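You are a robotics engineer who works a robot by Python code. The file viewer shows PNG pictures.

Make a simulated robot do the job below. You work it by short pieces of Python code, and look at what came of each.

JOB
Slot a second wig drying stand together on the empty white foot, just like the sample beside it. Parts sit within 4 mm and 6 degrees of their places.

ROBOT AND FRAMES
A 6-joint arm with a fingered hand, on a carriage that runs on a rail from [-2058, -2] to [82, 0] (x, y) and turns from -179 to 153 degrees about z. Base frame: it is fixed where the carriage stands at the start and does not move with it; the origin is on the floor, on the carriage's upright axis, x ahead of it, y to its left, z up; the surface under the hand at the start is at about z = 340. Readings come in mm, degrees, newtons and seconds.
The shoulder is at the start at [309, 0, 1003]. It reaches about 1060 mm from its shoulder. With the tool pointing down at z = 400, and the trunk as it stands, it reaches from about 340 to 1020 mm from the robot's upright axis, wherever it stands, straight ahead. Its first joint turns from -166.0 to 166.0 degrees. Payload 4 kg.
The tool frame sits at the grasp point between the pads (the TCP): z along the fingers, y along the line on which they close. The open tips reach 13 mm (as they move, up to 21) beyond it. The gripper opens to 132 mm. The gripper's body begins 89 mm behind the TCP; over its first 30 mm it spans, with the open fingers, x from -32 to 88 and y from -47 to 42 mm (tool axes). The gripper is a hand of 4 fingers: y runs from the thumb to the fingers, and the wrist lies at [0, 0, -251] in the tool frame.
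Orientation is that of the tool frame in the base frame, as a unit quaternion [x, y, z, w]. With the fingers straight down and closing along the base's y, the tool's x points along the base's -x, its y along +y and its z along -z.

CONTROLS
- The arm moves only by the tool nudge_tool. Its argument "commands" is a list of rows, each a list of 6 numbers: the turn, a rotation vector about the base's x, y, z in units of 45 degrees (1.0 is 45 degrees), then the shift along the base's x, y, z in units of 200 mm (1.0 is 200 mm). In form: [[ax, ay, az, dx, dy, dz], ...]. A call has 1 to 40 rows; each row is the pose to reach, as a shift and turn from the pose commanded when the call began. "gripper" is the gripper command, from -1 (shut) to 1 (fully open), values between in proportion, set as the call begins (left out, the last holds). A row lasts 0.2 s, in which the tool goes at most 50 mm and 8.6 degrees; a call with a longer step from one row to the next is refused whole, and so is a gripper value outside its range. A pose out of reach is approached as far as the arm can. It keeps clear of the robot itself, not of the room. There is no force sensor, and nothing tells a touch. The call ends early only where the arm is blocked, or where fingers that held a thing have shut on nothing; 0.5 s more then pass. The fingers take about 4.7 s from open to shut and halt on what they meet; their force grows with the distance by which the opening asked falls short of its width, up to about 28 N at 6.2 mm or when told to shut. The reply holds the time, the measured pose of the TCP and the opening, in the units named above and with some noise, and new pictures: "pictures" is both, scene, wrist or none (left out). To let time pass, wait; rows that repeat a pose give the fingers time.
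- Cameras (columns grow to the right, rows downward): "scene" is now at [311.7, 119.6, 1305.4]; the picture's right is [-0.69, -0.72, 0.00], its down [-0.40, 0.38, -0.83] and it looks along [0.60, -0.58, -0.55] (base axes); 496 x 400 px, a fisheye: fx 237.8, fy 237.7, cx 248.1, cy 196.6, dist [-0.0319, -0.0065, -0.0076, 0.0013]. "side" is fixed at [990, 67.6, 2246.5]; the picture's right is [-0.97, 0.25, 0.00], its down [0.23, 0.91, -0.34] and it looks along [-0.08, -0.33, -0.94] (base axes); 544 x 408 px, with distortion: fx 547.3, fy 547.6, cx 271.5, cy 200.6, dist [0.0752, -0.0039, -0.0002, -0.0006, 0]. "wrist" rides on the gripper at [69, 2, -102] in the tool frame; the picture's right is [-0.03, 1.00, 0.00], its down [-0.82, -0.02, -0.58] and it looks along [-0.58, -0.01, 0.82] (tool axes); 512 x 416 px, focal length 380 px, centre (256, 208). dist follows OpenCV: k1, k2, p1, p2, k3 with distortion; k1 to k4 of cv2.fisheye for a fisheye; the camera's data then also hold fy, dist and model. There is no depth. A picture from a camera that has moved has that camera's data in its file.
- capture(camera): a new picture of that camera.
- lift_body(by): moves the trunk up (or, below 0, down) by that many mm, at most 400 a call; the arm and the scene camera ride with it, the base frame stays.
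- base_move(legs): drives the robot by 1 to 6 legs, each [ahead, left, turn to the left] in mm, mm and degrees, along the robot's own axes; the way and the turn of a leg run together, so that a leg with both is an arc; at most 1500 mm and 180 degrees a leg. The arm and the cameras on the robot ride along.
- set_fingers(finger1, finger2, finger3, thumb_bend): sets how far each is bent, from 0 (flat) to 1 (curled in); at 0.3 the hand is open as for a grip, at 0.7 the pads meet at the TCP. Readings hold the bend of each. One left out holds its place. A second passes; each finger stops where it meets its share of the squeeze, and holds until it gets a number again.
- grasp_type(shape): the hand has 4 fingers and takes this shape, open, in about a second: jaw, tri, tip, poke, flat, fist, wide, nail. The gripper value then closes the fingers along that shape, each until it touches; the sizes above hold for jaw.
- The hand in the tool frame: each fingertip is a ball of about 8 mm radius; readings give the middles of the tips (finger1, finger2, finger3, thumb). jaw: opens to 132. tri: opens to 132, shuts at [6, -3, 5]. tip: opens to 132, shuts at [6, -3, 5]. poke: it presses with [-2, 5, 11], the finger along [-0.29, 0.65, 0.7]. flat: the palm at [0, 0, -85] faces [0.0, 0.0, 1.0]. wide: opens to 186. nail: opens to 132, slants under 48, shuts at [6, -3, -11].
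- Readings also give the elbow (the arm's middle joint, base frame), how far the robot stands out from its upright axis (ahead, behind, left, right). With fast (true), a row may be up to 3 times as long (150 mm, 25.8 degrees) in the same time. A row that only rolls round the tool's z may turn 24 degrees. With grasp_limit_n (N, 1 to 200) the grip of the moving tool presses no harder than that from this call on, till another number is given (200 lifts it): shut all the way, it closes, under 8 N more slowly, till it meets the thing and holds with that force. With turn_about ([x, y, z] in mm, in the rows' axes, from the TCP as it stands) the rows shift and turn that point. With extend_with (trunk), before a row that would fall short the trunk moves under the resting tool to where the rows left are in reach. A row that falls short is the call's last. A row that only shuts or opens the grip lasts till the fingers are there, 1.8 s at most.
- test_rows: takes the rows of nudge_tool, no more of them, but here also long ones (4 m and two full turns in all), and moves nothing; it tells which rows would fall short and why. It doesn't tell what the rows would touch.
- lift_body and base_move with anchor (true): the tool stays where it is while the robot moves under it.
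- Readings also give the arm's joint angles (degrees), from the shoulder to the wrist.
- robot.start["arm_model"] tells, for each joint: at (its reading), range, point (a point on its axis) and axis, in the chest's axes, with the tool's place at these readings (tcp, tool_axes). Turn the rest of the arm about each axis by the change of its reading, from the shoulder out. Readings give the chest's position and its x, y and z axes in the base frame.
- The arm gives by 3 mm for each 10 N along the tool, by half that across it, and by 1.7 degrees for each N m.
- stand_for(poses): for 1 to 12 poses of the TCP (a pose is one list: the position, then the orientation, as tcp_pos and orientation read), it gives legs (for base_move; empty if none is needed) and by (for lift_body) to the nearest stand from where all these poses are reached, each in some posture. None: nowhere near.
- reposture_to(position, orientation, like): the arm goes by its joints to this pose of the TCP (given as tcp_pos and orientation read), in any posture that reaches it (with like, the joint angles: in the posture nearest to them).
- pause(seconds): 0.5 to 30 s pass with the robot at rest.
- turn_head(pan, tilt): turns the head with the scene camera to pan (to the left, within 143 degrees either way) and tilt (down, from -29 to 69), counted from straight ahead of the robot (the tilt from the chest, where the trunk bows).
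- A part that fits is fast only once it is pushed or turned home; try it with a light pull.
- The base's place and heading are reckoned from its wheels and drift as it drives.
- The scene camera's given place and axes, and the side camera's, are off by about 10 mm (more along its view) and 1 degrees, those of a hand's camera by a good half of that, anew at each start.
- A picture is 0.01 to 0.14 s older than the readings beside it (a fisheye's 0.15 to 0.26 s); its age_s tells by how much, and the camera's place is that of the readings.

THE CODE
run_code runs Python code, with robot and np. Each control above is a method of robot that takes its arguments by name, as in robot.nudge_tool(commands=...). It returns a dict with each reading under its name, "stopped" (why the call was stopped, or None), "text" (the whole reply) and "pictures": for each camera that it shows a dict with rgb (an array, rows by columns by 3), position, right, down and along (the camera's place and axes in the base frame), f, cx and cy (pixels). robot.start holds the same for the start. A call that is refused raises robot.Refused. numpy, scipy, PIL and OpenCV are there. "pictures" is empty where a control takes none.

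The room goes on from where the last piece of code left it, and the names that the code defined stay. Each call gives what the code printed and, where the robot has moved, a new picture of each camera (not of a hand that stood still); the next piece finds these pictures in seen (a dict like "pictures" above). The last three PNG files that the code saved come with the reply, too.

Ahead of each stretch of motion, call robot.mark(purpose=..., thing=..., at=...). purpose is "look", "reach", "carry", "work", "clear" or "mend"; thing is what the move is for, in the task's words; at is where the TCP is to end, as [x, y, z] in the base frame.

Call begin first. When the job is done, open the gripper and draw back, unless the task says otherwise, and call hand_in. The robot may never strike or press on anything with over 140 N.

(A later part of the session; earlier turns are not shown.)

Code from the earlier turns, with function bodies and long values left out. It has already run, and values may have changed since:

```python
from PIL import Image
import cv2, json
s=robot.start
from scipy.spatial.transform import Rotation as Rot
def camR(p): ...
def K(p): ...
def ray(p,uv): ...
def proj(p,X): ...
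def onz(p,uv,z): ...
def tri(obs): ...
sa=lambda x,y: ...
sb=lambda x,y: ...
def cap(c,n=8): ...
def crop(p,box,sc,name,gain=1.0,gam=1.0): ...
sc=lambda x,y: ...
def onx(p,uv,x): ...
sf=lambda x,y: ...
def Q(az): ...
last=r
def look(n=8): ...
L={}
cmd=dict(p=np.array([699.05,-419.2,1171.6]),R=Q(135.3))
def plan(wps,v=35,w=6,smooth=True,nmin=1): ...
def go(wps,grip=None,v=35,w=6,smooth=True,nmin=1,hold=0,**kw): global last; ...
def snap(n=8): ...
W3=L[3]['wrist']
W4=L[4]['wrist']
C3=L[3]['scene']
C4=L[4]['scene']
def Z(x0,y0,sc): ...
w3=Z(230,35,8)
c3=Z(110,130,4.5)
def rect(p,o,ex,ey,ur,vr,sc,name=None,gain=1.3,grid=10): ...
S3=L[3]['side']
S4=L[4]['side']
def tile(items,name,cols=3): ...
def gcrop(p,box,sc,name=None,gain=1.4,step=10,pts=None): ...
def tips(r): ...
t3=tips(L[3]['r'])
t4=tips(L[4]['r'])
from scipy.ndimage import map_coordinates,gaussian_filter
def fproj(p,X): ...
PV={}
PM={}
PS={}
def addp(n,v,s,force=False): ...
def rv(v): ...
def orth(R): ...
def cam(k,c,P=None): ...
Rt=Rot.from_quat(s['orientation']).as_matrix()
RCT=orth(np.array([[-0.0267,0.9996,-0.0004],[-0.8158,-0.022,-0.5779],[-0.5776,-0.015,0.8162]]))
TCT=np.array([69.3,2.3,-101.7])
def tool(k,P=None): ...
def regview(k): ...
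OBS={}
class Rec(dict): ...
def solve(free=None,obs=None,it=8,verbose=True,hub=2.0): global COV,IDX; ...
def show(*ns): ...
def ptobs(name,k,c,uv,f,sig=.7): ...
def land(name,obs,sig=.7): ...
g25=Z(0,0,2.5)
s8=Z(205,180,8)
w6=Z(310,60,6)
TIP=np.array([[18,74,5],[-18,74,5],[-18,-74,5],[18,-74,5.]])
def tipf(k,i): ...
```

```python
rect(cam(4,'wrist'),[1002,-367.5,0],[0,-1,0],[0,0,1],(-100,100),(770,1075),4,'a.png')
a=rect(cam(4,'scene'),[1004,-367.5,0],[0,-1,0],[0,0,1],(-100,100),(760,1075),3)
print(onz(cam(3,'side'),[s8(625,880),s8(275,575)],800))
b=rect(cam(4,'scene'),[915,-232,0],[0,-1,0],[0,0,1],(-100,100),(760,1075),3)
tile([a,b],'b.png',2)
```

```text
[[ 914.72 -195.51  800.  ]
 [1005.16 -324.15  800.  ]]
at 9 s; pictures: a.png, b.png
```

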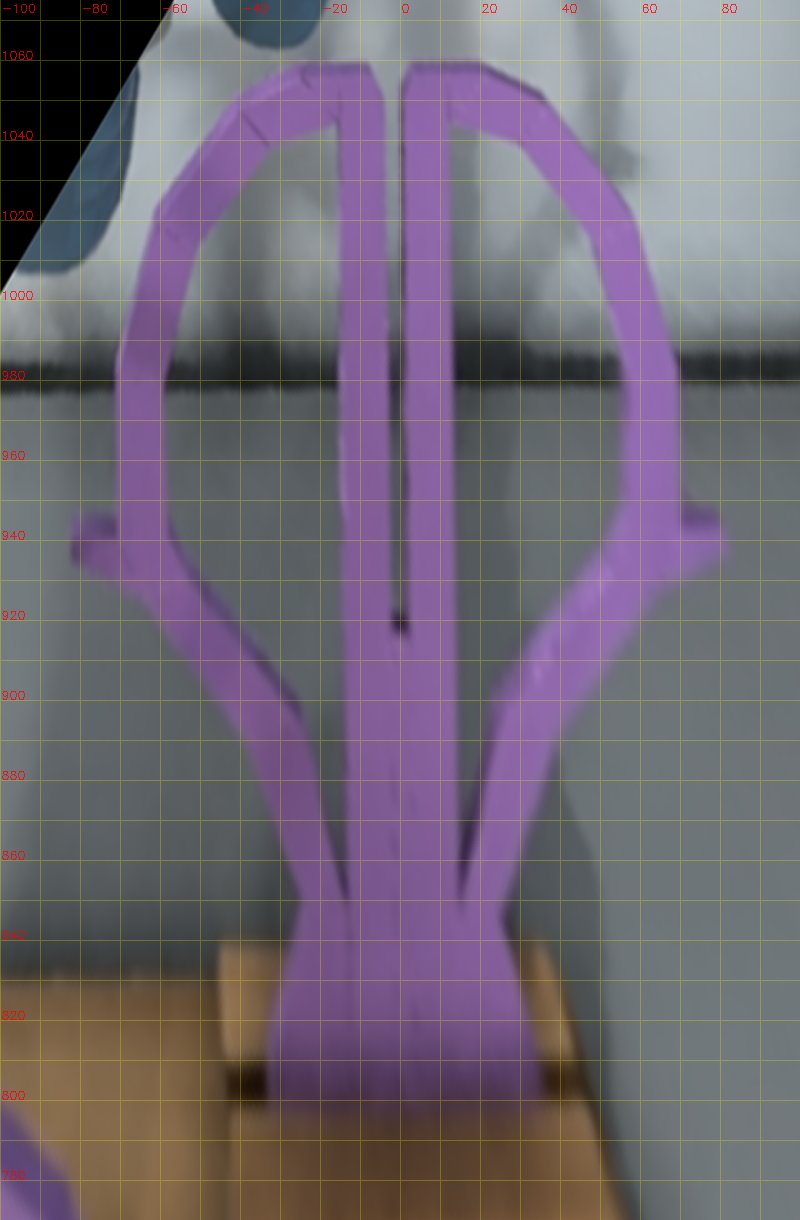

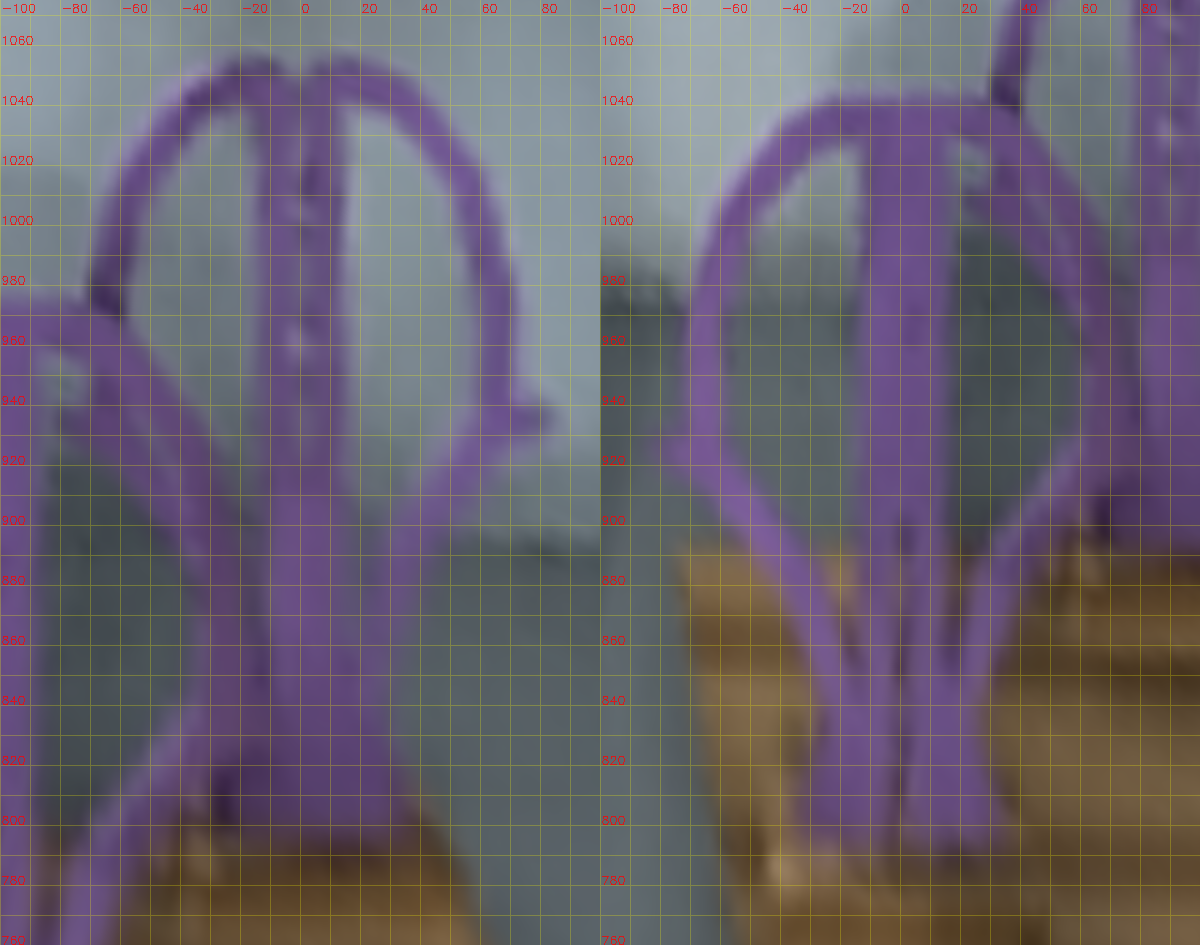

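```python
def chan(p,ch):
    key='ch_'+ch
    if key not in p:
        f=p['f32'] if 'f32' in p else p['rgb'].astype(float)
        p[key]={'pur':(f[...,0]+f[...,2])/2-f[...,1],'lum':f@[.3,.59,.11],'wood':f[...,0]-f[...,2],'g':f[...,1]}[ch]
    return p[key]
EDG={}
def edges(name,k,c,f,ch,rng=2.0,sig=.35,thr=4,mask=None,sign=-1,bias=True):
    """f(P,cam)->(X, T tangent, N outward normal); channel falls outward when sign=-1"""
    q=cam(k,c);X,T,N=f(PV,q);uv=fproj(q,X);t=fproj(q,X+T*.2)-uv;tl=np.linalg.norm(t,axis=1);t/=tl[:,None]+1e-12
    n=np.c_[-t[:,1],t[:,0]];sg=np.sign(((fproj(q,X+N*.2)-uv)*n).sum(1));n*=sg[:,None]
    I=chan(L[k][c],ch);H,W=I.shape;ds=np.arange(-rng-.75,rng+.76,.25)
    S=uv[:,None]+n[:,None]*ds[None,:,None]
    pr=sum(map_coordinates(I,[S[...,1]+a*t[:,None,1],S[...,0]+a*t[:,None,0]],order=3,mode='nearest') for a in(-1,0,1))/3
    g=(pr[:,4:]-pr[:,:-4]);g=abs(g) if sign==0 else sign*g;dd=ds[2:-2];j=g.argmax(1);i=np.arange(len(j));jj=np.clip(j,1,g.shape[1]-2)
    a,b,cc=g[i,jj-1],g[i,jj],g[i,jj+1];off=dd[jj]+.25*np.clip((a-cc)/(2*(a-2*b+cc)-1e-9),-1,1)
    ok=(j==jj)&(b>thr)&(uv[:,0]>3)&(uv[:,0]<W-4)&(uv[:,1]>3)&(uv[:,1]<H-4)&(sg!=0)
    if mask is not None: ok&=mask(uv,X)
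    # thin out to ~1.5 px spacing
    keep=np.zeros(len(ok),bool);lastp=None
    for ii in np.where(ok)[0]:
        if lastp is None or np.hypot(*(uv[ii]-lastp))>1.5: keep[ii]=True;lastp=uv[ii]
    ok=keep;m=(uv+n*off[:,None])[ok];nn=n[ok];bn=f'bias_{c}_{ch}';addp(bn,[0],.15)
    def o(P):
        q=cam(k,c,P);return (((fproj(q,f(P,q)[0][ok])-m)*nn).sum(1)+(P[bn][0] if bias else 0))/sig
    OBS[f'{name}@{c}{k}']=o;EDG[f'{name}@{c}{k}']=m
    return ok.sum()
def polyseg(V,ns,closed=True,m=.12):
    V=np.asarray(V,float);A=V if closed else V[:-1];B=np.roll(V,-1,0) if closed else V[1:]
    ns=np.ones(len(A),int)*ns;i=np.repeat(np.arange(len(A)),ns);u=np.concatenate([m+(1-2*m)*(np.arange(n)+.5)/max(n,1) for n in ns])
    D=(B-A)[i];T=D/np.linalg.norm(D,axis=1,keepdims=True)
    return A[i]+D*u[:,None],T,np.c_[T[:,1],-T[:,0]]  # CCW polygon -> outward normal
def Rz(a): return rv([0,0,a])
addp('foot',[808.5,-467.6,799,52.5],[50,50,50,10]);addp('footd',[30.5,2.7,70,-28,8],[3,1,4,8,3])
def f_blocks(P,q,nm='foot'):
    F=P[nm];a,s_=P['footd'][:2];p,t,n=polyseg([(s_,s_),(a,s_),(a,a),(s_,a)],12);o=[[],[],[]]
    for j in range(4):
        R=Rz(F[3]+90*j)[:,:2];o[0].append(p@R.T+F[:3]);o[1].append(t@R.T);o[2].append(n@R.T)
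    return [np.vstack(x) for x in o]
TH=np.linspace(0,2*np.pi,120,endpoint=False);CN=np.c_[np.cos(TH),np.sin(TH),0*TH];CT=np.c_[-np.sin(TH),np.cos(TH),0*TH]
def cyl(c,r,ztop,h,q,inner=False):
    N=-CN if inner else CN;X=CN*r+[c[0],c[1],ztop]
    vis=((q['position']-X)*N).sum(1)>0;X[:,2]-=h*vis;return X,CT,N
def f_disc(P,q,nm='foot'):
    F=P[nm];D=P['footd'];return cyl(F,D[2],F[2]+D[3],D[4],q)
print(onz(cam(3,'side'),sa(607,322),770),onz(cam(3,'side'),sa(310,365),768))
rc=onz(cam(3,'side'),sa(607,322),768)
addp('ring',[rc[0],rc[1],776],30);addp('ringd',[79,71,14],[4,4,4])
def f_ro(P,q,nm='ring'): return cyl(P[nm],P['ringd'][0],P[nm][2],P['ringd'][2],q)
def f_ri(P,q,nm='ring'): return cyl(P[nm],P['ringd'][1],P[nm][2],P['ringd'][2],q,True)
# plate: local u (along), w (thickness), h (up, 0 at the top)
addp('pl_out',[22, 37,-7, 58,-36, 69,-73, -115,81,-121, 63,-131, 38,-164, 24,-210, 34,-242],3);addp('pl_H',[280],6)
addp('pl_in',[13.5,-9, 33,-16, 50,-42, 58,-75, 58,-112, 25,-162, -210],3);addp('pl_t',[4.5,2.75],[.6,.4])
def outline(P,kind):
    o=P['pl_out'];i=P['pl_in'];H=P['pl_H'][0];sl=P['pl_t'][1]
    O=[(6,0),(o[0],0),o[1:3],o[3:5],o[5:7],(o[5],o[7]),(o[8],o[7]),(o[8],o[9]),o[10:12],o[12:14],o[14:16],o[16:18],(o[16],-H),(6,-H)][::-1]
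    I=[i[0:2],i[2:4],i[4:6],i[6:8],i[8:10],i[10:12],(i[0],i[12])]
    S=[(sl,-10),(sl,-135)] if kind=='A' else [(sl,-145),(sl,-270)]
    return np.array(O),np.array(I),np.array(S)
def plate_local(P,kind,slot=True):
    O,I,S=outline(P,kind)
    parts=[polyseg(O,[10,10,12,12,3,1,3,14,16,16,8,8,0][0:1]+[12,10,14,14,4,1,3,14,16,16,8,8],False),polyseg(I,[8,14,14,12,16,6,50])]
    if slot: parts.append(polyseg(S,30,False))
    p,t,n=[np.vstack([x[j] for x in parts]) for j in range(3)]
    return [np.vstack([x,x*[-1,1]]) for x in(p,t,n)]
def pose(v): return v[:3],Rz(v[5])@rv([v[3],v[4],0])
def plate_f(getpose,kind,slot=True):
    def f(P,q):
        o,R=getpose(P);p,t,n=plate_local(P,kind,slot);E=R[:,[0,2]];X=o+p@E.T;T=t@E.T;N=n@E.T;w=R[:,1]
        V=q['position']-X;sn=np.sign((V*N).sum(1));sw=np.sign(V@w)
        d=-sn*sw
        return X+np.outer(d,w)*P['pl_t'][0]/2,T,N
    return f
addp('A',[1004.5,-366,1054,0,0,90],[30,30,30,3,3,5])
def over(k,c,box,sc,fs,name=None,gain=1.4):
    q=cam(k,c);return gcrop(L[k][c],box,sc,name,gain,0,np.vstack([fproj(q,f(PV,q)[0]) for f in fs]))
fA=plate_f(lambda P:pose(P['A']),'A');fA0=plate_f(lambda P:pose(P['A']),'A',False)
def nofing(uv,X): return ~(((uv[:,0]<56)&(uv[:,1]>112))|((uv[:,0]<90)&(uv[:,1]>212))|((uv[:,0]>485)&(uv[:,1]>105))|((uv[:,0]>452)&(uv[:,1]>208)))
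def meas1(rng):
    for k in(3,4):
        edges('blk',k,'wrist',f_blocks,'lum',min(rng,1.5),thr=10);edges('disc',k,'wrist',f_disc,'lum',rng,.5,thr=10)
        edges('ro',k,'wrist',f_ro,'lum',rng,.5,thr=10,mask=nofing);edges('ri',k,'wrist',f_ri,'lum',rng,.5,thr=10,mask=nofing)
        edges('A',k,'wrist',fA,'pur',rng,mask=lambda uv,X:nofing(uv,X)&(X[:,2]>812))
    for c in('scene','side'):
        edges('disc',3,c,f_disc,'lum',rng,.5,thr=10);edges('ro',3,c,f_ro,'lum',rng,.5,thr=10);edges('ri',3,c,f_ri,'lum',rng,.5,thr=10)
    edges('A',4,'scene',fA0,'pur',min(rng,1.5),thr=3,mask=lambda uv,X:(X[:,2]>980)|((X[:,1]<-372)&(X[:,2]>815)))
for rng in(3,2,1.5): meas1(rng);solve(verbose=rng==1.5)
show('wrist','scene','side','foot','footd','ring','ringd','A','pl_out','pl_in','pl_t',*[n for n in PV if n.startswith('bias')])
over(4,'wrist',(0,0,512,290),2.6,[f_blocks,f_disc,f_ro,f_ri,fA],'a.png');over(4,'scene',(160,160,370,300),6,[f_blocks,f_disc,f_ro,f_ri,fA0],'b.png');over(3,'side',(200,80,340,270),6,[f_blocks,f_disc,f_ro,f_ri,fA0],'c.png');
```

```text
[ 727.1  -718.38  770.  ] [ 953.57 -738.31  768.  ]
{'cross@wrist3': 0.6, 'cross@wrist4': 0.7, 'cross@side3': 0.2, 'cross@scene3': 0.4, 'bc1@wrist3': 0.4, 'bc1@wrist4': 0.2, 'bc1@side3': 0.6, 'bc1@scene3': 0.9, 'tc2@wrist3': 0.3, 'tc2@side3': 0.2, 'tc2@scene4': 0.6, 'tc1@side3': 0.0, 'tc1@scene3': 0.0, 'bc2@side3': 0.2, 'bc2@scene3': 0.3, 'lugR@wrist3': 0.2, 'lugR@wrist4': 0.4, 'lugR@scene3': 0.5, 'slotb@wrist3': 0.3, 'slotb@wrist4': 0.2, 'Atop@wrist4': 0.0, 'Atop@scene3': 0.1, 'capk@side3': 0.1, 'capk@scene3': 0.1, 'sknob@side3': 0.1, 'sknob@scene3': 0.1, 'tip1@side3': 0.1, 'tip0@side3': 0.2, 'tip1@side4': 0.1, 'tip0@side4': 0.1, 'tip0@scene3': 0.8, 'tip3@scene3': 0.7, 'tip0@scene4': 0.2, 'tip3@scene4': 0.1, 'tip1@scene4': 0.3,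 'tip1@wrist4': 0.5, 'tip2@wrist4': 0.6, 'tip3@wrist4': 0.4, 'blk@wrist3': 0.8, 'disc@wrist3': 1.0, 'ro@wrist3': 0.5, 'ri@wrist3': 0.5, 'A@wrist3': 0.4, 'blk@wrist4': 0.4, 'disc@wrist4': 0.6, 'ro@wrist4': 1.2, 'ri@wrist4': 0.4, 'A@wrist4': 0.6, 'disc@scene3': 0.7, 'ro@scene3': 1.2, 'ri@scene3': 0.9, 'disc@side3': 0.6, 'ro@side3': 1.1, 'ri@side3': 1.1, 'A@scene4': 0.5}
wrist [-2.05  0.53  3.27 -0.67  0.67  0.42] +- [0.64 1.05 1.66 0.11 0.1  0.13]
scene [ 8.4  -6.25 -5.07  0.51  0.13 -0.06] +- [1.75 2.17 2.16 0.17 0.15 0.11]
side [-2.66 -1.61 10.3  -0.08  0.68  0.3 ] +- [3.91 3.46 4.16 0.14 0.17 0.18]
foot [ 804.97 -464.97  802.34   52.13] +- [0.82 0.98 1.94 0.18]
footd [ 29.42   2.45  74.28 -27.43   4.74] +- [0.16 0.15 0.24 0.39 0.81]
ring [ 723.93 -712.07  780.9 ] +- [1.08 1.28 2.22]
ringd [80.32 72.95 15.98] +- [0.28 0.27 0.41]
A [1008.04 -367.39 1050.3     1.57    0.03   89.98] +- [0.92 0.98 1.78 0.15 0.11 0.15]
pl_out [  21.9    39.97   -8.22   61.04  -36.37   71.43  -73.98 -113.62   83.   -118.95   65.02 -128.71   39.65 -162.56   23.69 -207.67   33.95 -242.03] +- [0.68 0.41 0.41 0.3  0.49 0.21 0.62 0.47 0.31 0.68 0.71 0.93 0.46 0.98 0.22 0.95 0.92 2.88]
pl_in [  13.85  -11.36   31.76  -17.21   51.14  -42.55   59.58  -76.04   58.33 -116.79   24.53 -161.04 -212.41] +- [0.1  0.33 0.36 0.38 0.29 0.54 0.23 0.83 0.24 0.59 0.37 0.88 1.63]
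pl_t [3.88 2.66] +- [0.18 0.09]
bias_wrist_lum [0.16] +- [0.12]
bias_wrist_pur [-0.02] +- [0.1]
bias_scene_lum [-0.11] +- [0.06]
bias_side_lum [-0.18] +- [0.07]
bias_scene_pur [-0.04] +- [0.04]
at 9 s; pictures: a.png, b.png, c.png
```

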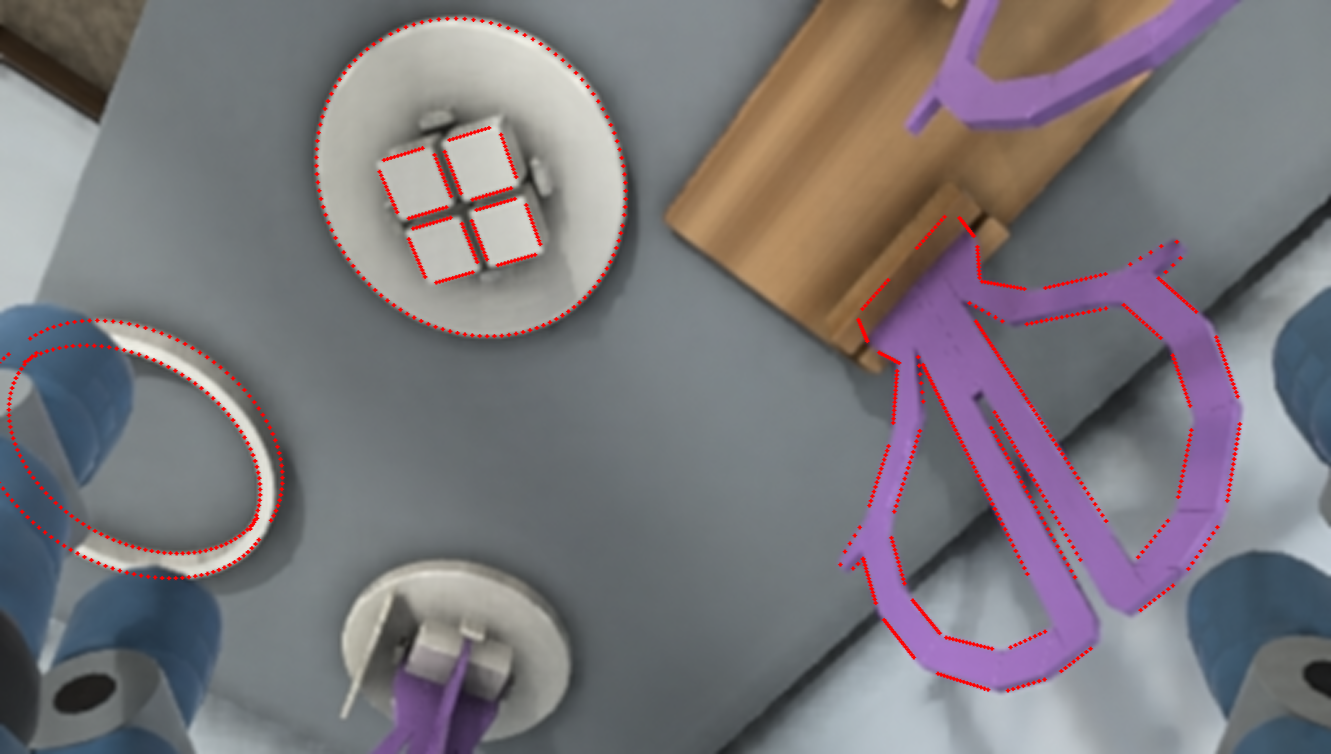

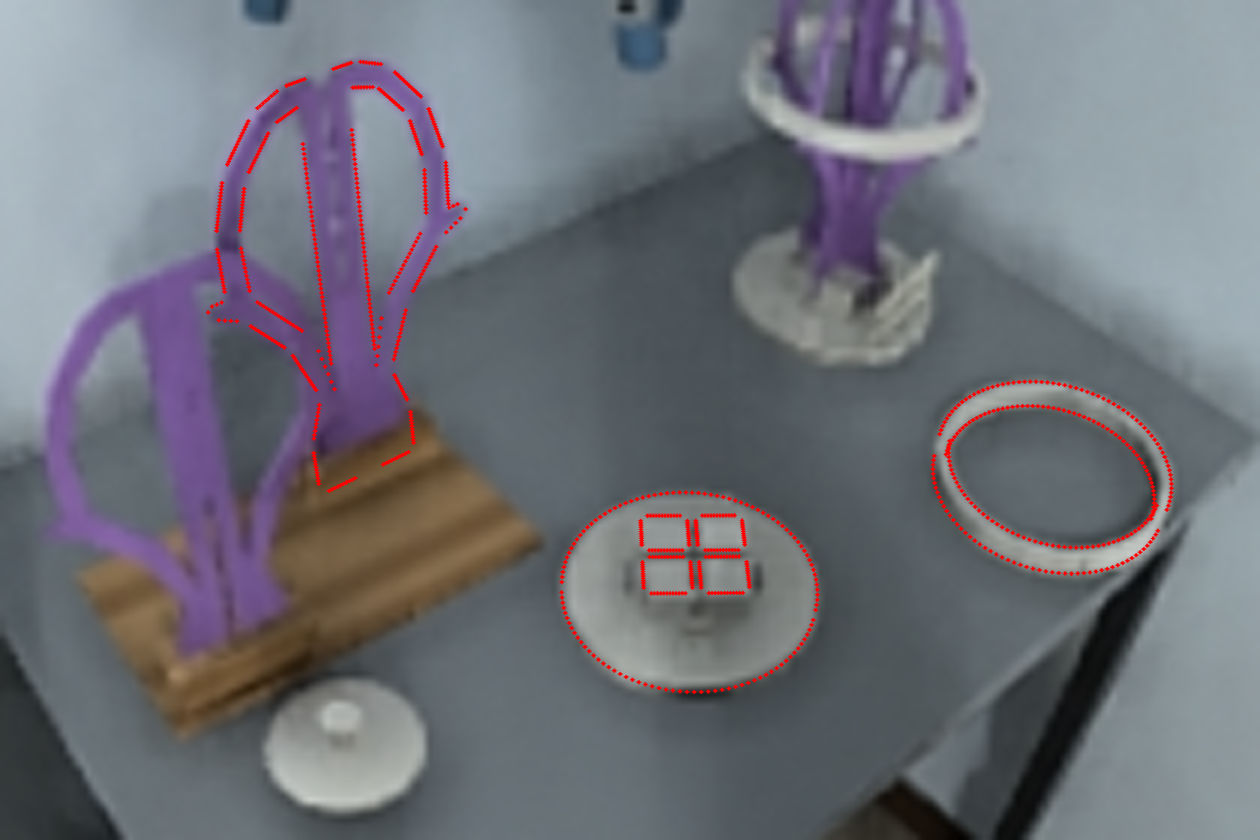

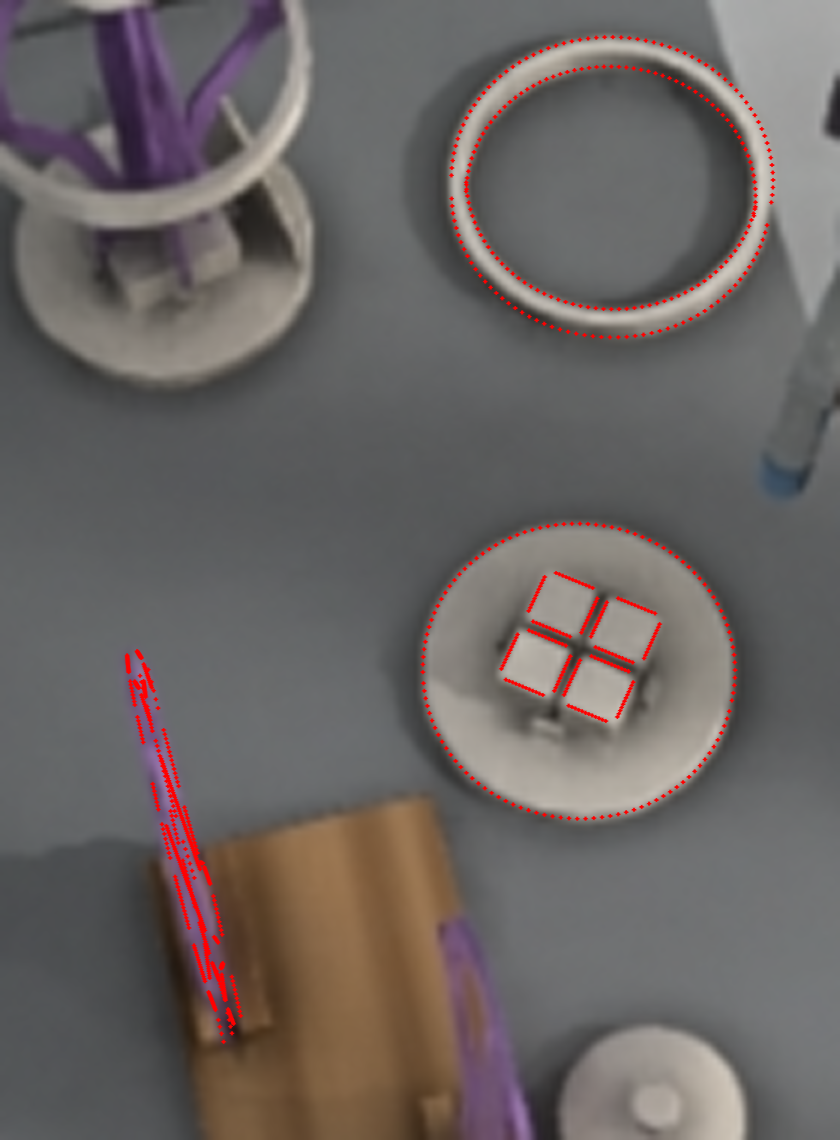

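```python
G=lambda w:-1+2*w/132
go([([960,-362,1140],Q(102)),([1008,-367.4,1085],Q(90))],grip=G(40),v=25,w=5)
k=snap();regview(k);print(last['text']);print(tool(k))
over(k,'wrist',(0,0,512,416),2.5,[f_blocks,f_disc,fA],'a.png');
```

```text
rows 11 stopped None tcp [1007.9, -366.5, 1087.8] err [-0.1  0.9  2.8] [-0.24  0.08  0.  ] w 38.5 chest [275.7, -194.7, 1100.8] t 11.2
view 5
clock: 11.2
tcp_pos: [1007.9, -366.5, 1087.8]
orientation: [0.707, 0.707, -0.002, 0.001]
gripper_width: 38.5
shape: jaw
bend: [0.58, 0.58, 0.58, 0.58]
fingertips: [[17.9, 28.1, 5.2], [-18.0, 28.1, 4.2], [-18.3, -28.1, 5.4], [17.1, -28.2, 5.1]]
joint angles: [-31.6, 56.8, 0.0, 33.7, -0.2, 89.7, -13.3]
elbow: [642.6, -279.8, 1303.4]
joints allow a turn about the tool's z of: [180.0, -160.0]
trunk travel left (down, up): [-418.0, 210.0]
robot x, y, heading: [76.3, -1.5, -45.0]
stands out: [983.0, 1771.0, 470.0, 1761.0]
chest position: [275.7, -194.7, 1100.8]
chest axes: [[0.7101, -0.7041, 0.0001], [0.7041, 0.7101, 0.0], [0.0, 0.0, 1.0]]
head pan, tilt: [8.1, 35.1]
(array([1005.91, -364.58, 1087.09]), array([[-0.,  1., -0.],
       [ 1.,  0., -0.],
       [-0., -0., -1.]]))
at 11 s; pictures: scene, wrist, side, a.png
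```

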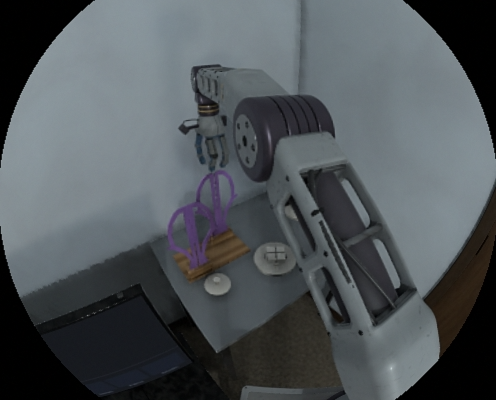

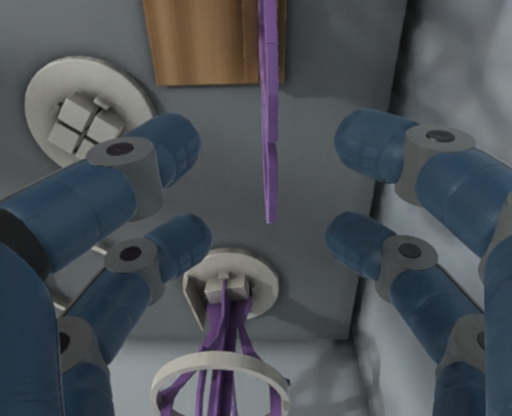

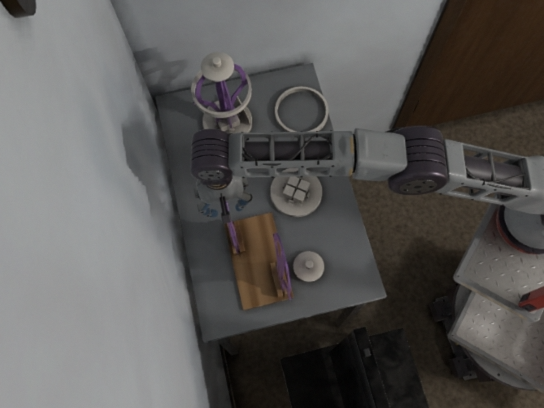

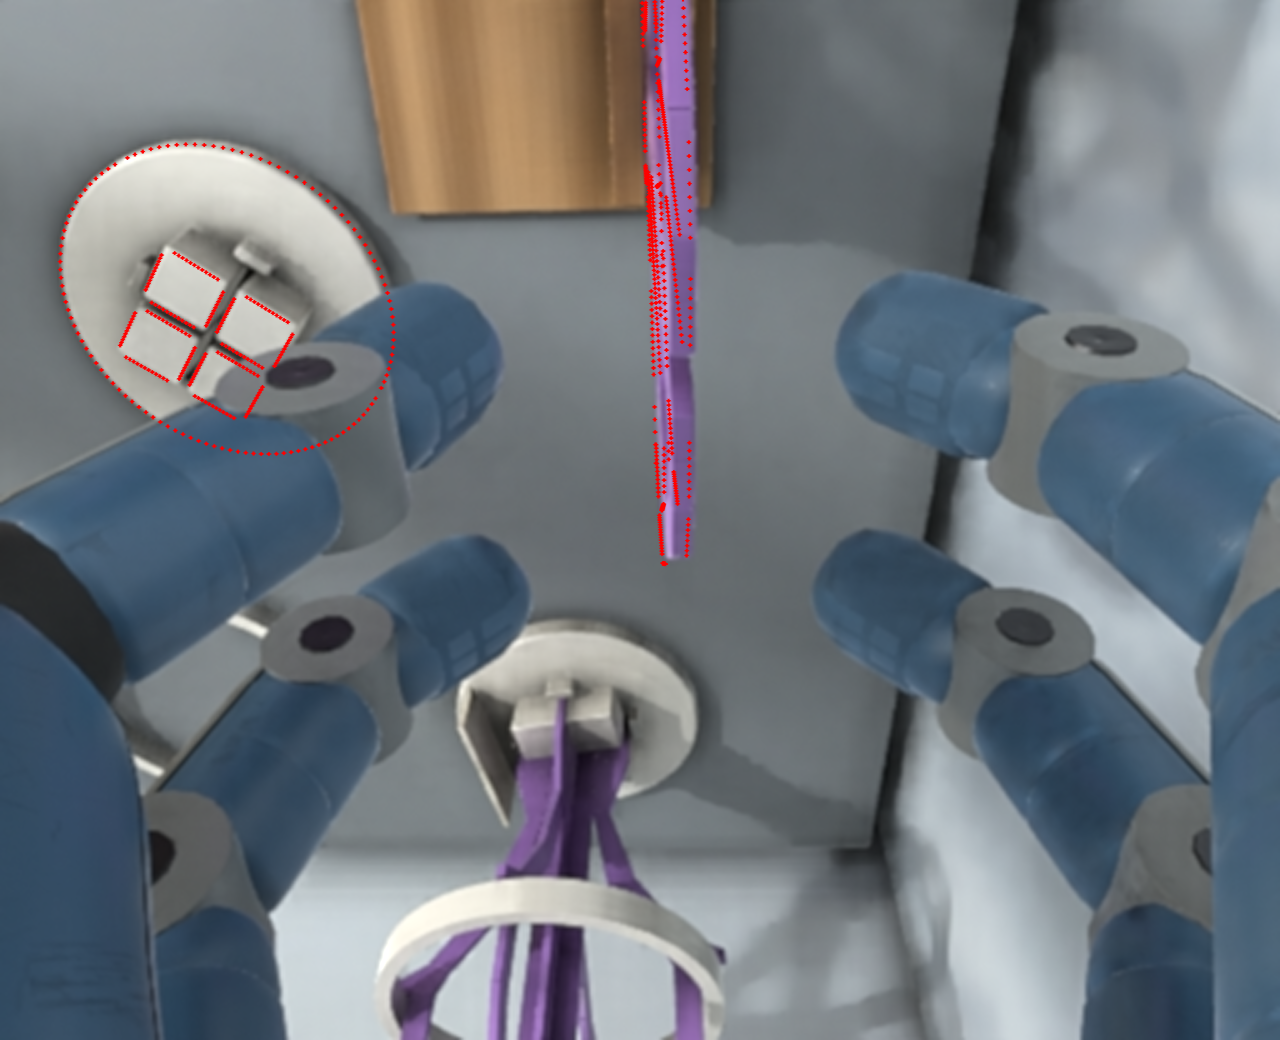

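```python
def fingmask(k,grow=5):
    f=L[k]['wrist']['f32'];m=((f[...,2]-f[...,0]>28)&(f[...,1]>f[...,0])).astype(np.uint8)
    m=cv2.morphologyEx(m,cv2.MORPH_OPEN,np.ones((3,3),np.uint8));m=cv2.dilate(m,np.ones((2*grow+1,2*grow+1),np.uint8))
    return lambda uv,X: m[np.clip(uv[:,1].round().astype(int),0,415),np.clip(uv[:,0].round().astype(int),0,511)]==0
addp('gap5',[20.1],.4)
def innerf(k,i,g):
    def f(P):
        o,R=tool(k,P);return o+R@np.array([TIP[i][0],np.sign(TIP[i][1])*P[g][0],5])
    return f
for i,uv in[(3,(502,358)),(0,(837,355)),(2,(530,597)),(1,(813,597))]: ptobs(f'in{i}',5,'wrist',g25(*uv),innerf(5,i,'gap5'),np.array([1,4]))
ptobs('bc1',5,'wrist',g25(391,213),lambda P:P['bc1'])
addp('sfoot',[950,-733,802,0],[20,20,1,1]);addp('sring',[950,-733,953],20)
m5=lambda uv,X:(uv[:,1]<158-(uv[:,0]-70)*.5*(uv[:,0]>70)-8*(uv[:,0]>85))
for rng in(3,2,1.5):
    meas1(1.5)
    edges('blk',5,'wrist',f_blocks,'lum',1.5,thr=10,mask=m5);edges('disc',5,'wrist',f_disc,'lum',rng,.5,thr=10,mask=m5)
    edges('A',5,'wrist',fA0,'pur',rng,.5,mask=lambda uv,X:X[:,2]>1035)
    solve(verbose=rng==1.5)
show('wrist','scene','side','foot','footd','ring','A','pl_t','n_wrist_3','n_wrist_4','n_wrist_5','gap5')
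for k in(3,4,5):
    o,R=tool(k);print(k,o-L[k]['cmd']['p'],o-L[k]['r']['tcp_pos'],(Rot.from_matrix(R)*L[k]['cmd']['R'].inv()).as_rotvec(degrees=True))
over(5,'wrist',(0,0,512,416),2.5,[f_blocks,f_disc,fA],'a.png');
crop(L[5]['wrist'],(220,0,320,240),5,'b.png',1.3);
```

```text
{'cross@wrist3': 0.6, 'cross@wrist4': 0.9, 'cross@side3': 0.4, 'cross@scene3': 0.6, 'bc1@wrist3': 0.5, 'bc1@wrist4': 0.8, 'bc1@side3': 0.3, 'bc1@scene3': 1.0, 'tc2@wrist3': 0.2, 'tc2@side3': 0.1, 'tc2@scene4': 0.5, 'tc1@side3': 0.1, 'tc1@scene3': 0.1, 'bc2@side3': 0.2, 'bc2@scene3': 0.3, 'lugR@wrist3': 0.3, 'lugR@wrist4': 0.4, 'lugR@scene3': 0.5, 'slotb@wrist3': 0.2, 'slotb@wrist4': 0.2, 'Atop@wrist4': 0.0, 'Atop@scene3': 0.1, 'capk@side3': 0.2, 'capk@scene3': 0.2, 'sknob@side3': 0.2, 'sknob@scene3': 0.2, 'tip1@side3': 0.1, 'tip0@side3': 0.2, 'tip1@side4': 0.1, 'tip0@side4': 0.2, 'tip0@scene3': 0.2, 'tip3@scene3': 0.1, 'tip0@scene4': 0.3, 'tip3@scene4': 0.2, 'tip1@scene4': 0.4, 'tip1@wrist4': 0.3, 'tip2@wrist4': 0.5, 'tip3@wrist4': 0.2, 'blk@wrist3': 0.8, 'disc@wrist3': 0.8, 'ro@wrist3': 0.5, 'ri@wrist3': 0.5, 'A@wrist3': 0.5, 'blk@wrist4': 0.5, 'disc@wrist4': 1.0, 'ro@wrist4': 0.8, 'ri@wrist4': 0.4, 'A@wrist4': 0.7, 'disc@scene3': 0.5, 'ro@scene3': 1.1, 'ri@scene3': 0.6, 'disc@side3': 0.6, 'ro@side3': 0.8, 'ri@side3': 0.7, 'A@scene4': 0.6, 'in3@wrist5': 0.4, 'in0@wrist5': 0.2, 'in2@wrist5': 0.2, 'in1@wrist5': 0.2, 'bc1@wrist5': 0.4, 'blk@wrist5': 0.5, 'disc@wrist5': 0.9, 'A@wrist5': 0.4}
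wrist [-2.92  1.05  3.53 -0.82  0.6   0.57] +- [0.22 0.58 1.22 0.07 0.06 0.09]
scene [ 7.3  -8.78 -3.84  0.75  0.05  0.06] +- [1.49 1.97 1.82 0.15 0.11 0.1 ]
side [-4.36 -1.35 10.64 -0.1   0.59  0.43] +- [3.32 3.21 3.61 0.13 0.13 0.14]
foot [ 804.23 -465.17  800.74   52.42] +- [0.43 0.55 1.18 0.12]
footd [ 29.49   2.49  74.62 -27.9   -1.92] +- [0.14 0.13 0.2  0.28 0.53]
ring [ 723.72 -712.79  779.43] +- [0.67 0.71 1.51]
A [1008.2  -367.35 1049.01    1.76   -0.1    90.16] +- [0.3  0.58 1.09 0.11 0.08 0.1 ]
pl_t [3.97 2.66] +- [0.17 0.09]
n_wrist_3 [-0.04 -0.11 -0.06  0.04 -0.02 -0.02] +- [0.23 0.23 0.22 0.03 0.03 0.02]
n_wrist_4 [ 0.04  0.23 -0.22 -0.03  0.03  0.02] +- [0.2  0.19 0.19 0.02 0.03 0.02]
n_wrist_5 [-0.   -0.12  0.27 -0.   -0.   -0.  ] +- [0.24 0.23 0.23 0.03 0.03 0.03]
gap5 [19.98] +- [0.23]
3 [ 0.82  1.39 -0.41] [ 0.27  0.79 -0.81] [ 0.02 -0.05 -0.13]
4 [-1.11 -0.09 -0.7 ] [ 0.59  1.91 -0.6 ] [-0.14  0.01 -0.13]
5 [-2.1   2.7   2.37] [-2.    1.8  -0.43] [-0.15  0.22  0.24]
at 11 s; pictures: a.png, b.png
```

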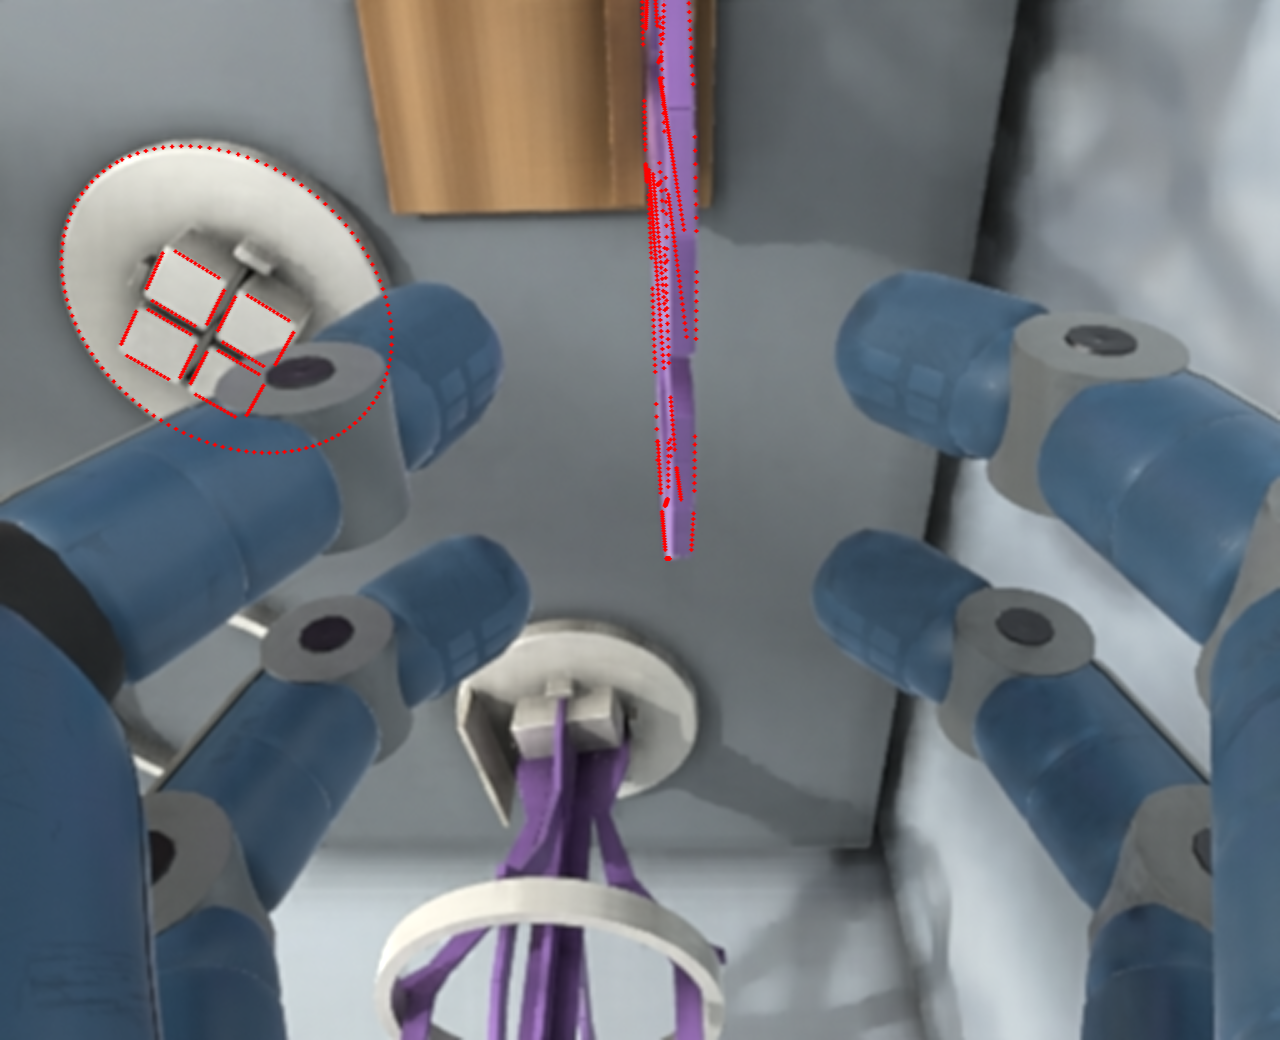

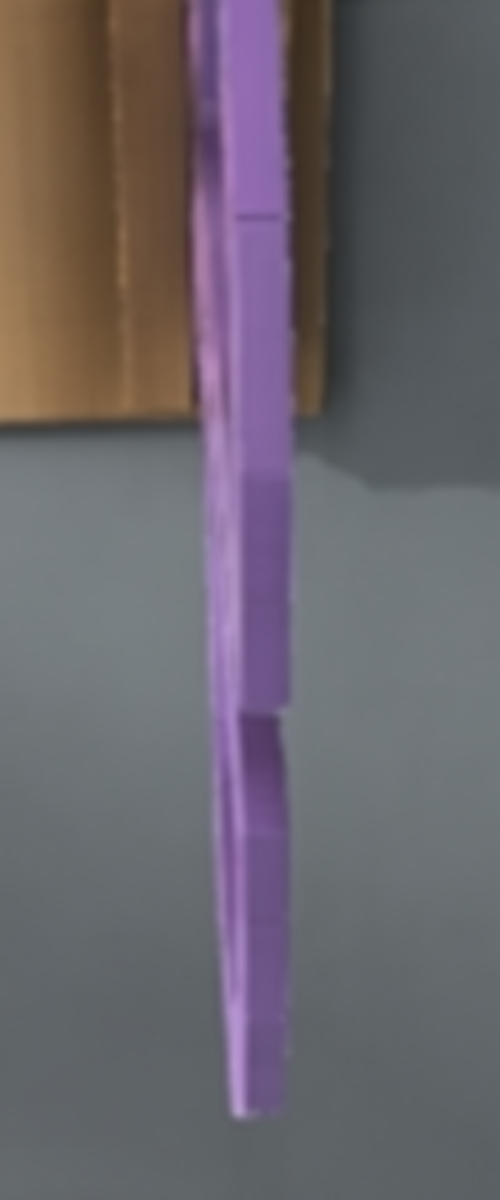

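```python
def f_disc(P,q,nm='foot'):
    F=P[nm];D=P['footd'];return cyl(F,D[2],F[2]+D[3],0,q)
def farside(k,c,cen): return lambda uv,X:((cam(k,c)['position']-X)[:,:2]*(X[:,:2]-cen[:2])).sum(1)<0
def AND(*ms): return lambda uv,X:np.all([m(uv,X) for m in ms],0)
def meas1(rng):
    for k in(3,4):
        edges('blk',k,'wrist',f_blocks,'lum',min(rng,1.5),thr=10);edges('disc',k,'wrist',f_disc,'lum',rng,.5,thr=10,mask=farside(k,'wrist',PV['foot']))
        edges('ro',k,'wrist',f_ro,'lum',rng,.7,thr=10,mask=nofing);edges('ri',k,'wrist',f_ri,'lum',rng,.7,thr=10,mask=nofing)
        edges('A',k,'wrist',fA,'pur',rng,mask=lambda uv,X:nofing(uv,X)&(X[:,2]>812))
    for c in('scene','side'):
        edges('disc',3,c,f_disc,'lum',rng,.5,thr=10,mask=farside(3,c,PV['foot']));edges('ro',3,c,f_ro,'lum',rng,.7,thr=10);edges('ri',3,c,f_ri,'lum',rng,.7,thr=10)
    edges('A',4,'scene',fA0,'pur',min(rng,1.5),thr=3,mask=lambda uv,X:(X[:,2]>980)|((X[:,1]<-372)&(X[:,2]>815)))
    edges('blk',5,'wrist',f_blocks,'lum',1.5,thr=10,mask=m5);edges('disc',5,'wrist',f_disc,'lum',rng,.5,thr=10,mask=AND(m5,farside(5,'wrist',PV['foot'])))
    edges('A',5,'wrist',fA0,'pur',rng,.5,mask=lambda uv,X:X[:,2]>1035)
for _ in range(2): meas1(1.5);solve(verbose=False)
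show('wrist','scene','side','foot','footd','ring','A','pl_t')
FL=np.diag([1,-1,-1.])
oA,RA=pose(PV['A']);tgt=oA-1.5*RA[:,2];Rt=Rot.from_matrix(RA@FL)
o,R=tool(5);off=o-cmd['p'];print(tgt,off)
go([(tgt-off,Rt)],grip=G(20),v=12)
k=snap();regview(k);o,R=tool(k);print(o-tgt,(Rot.from_matrix(R)*Rt.inv()).as_rotvec(degrees=True),last['fingertips'])
over(k,'wrist',(0,0,512,416),2.5,[f_blocks,f_disc,fA],'a.png');crop(L[k]['wrist'],(180,80,360,300),5,'b.png',1.3);
```

```text
wrist [-2.99  1.11  4.04 -0.79  0.56  0.58] +- [0.22 0.58 1.23 0.08 0.06 0.09]
scene [ 7.33 -8.   -3.01  0.67  0.06  0.04] +- [1.57 2.12 1.9  0.16 0.12 0.11]
side [-3.3  -2.27  6.91 -0.04  0.64  0.55] +- [3.4  3.39 4.35 0.14 0.14 0.15]
foot [ 804.75 -465.48  800.81   52.46] +- [0.45 0.57 1.21 0.13]
footd [ 29.42   2.52  74.21 -27.25   8.  ] +- [0.15 0.13 0.22 0.32 3.  ]
ring [ 724.4  -712.94  779.51] +- [0.7  0.79 1.63]
A [1008.16 -367.42 1049.19    1.66   -0.08   90.18] +- [0.3  0.58 1.09 0.11 0.08 0.1 ]
pl_t [3.94 2.67] +- [0.17 0.09]
[1008.11 -367.42 1047.69] [-2.12  2.66  2.18]
rows 5 stopped None tcp [1008.9, -369.4, 1046.9] err [-1.34  0.68  1.39] [ 0.25 -0.2  -0.11] w 18.3 chest [275.7, -194.7, 1100.7] t 12.6
view 6
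[-0.74 -1.98 -0.38] [ 0.15 -0.15 -0.06] [[17.5, 17.4, 5.2], [-18.0, 18.4, 5.7], [-18.3, -18.0, 4.7], [18.1, -17.8, 5.4]]
at 13 s; pictures: scene, wrist, side, a.png, b.png
```

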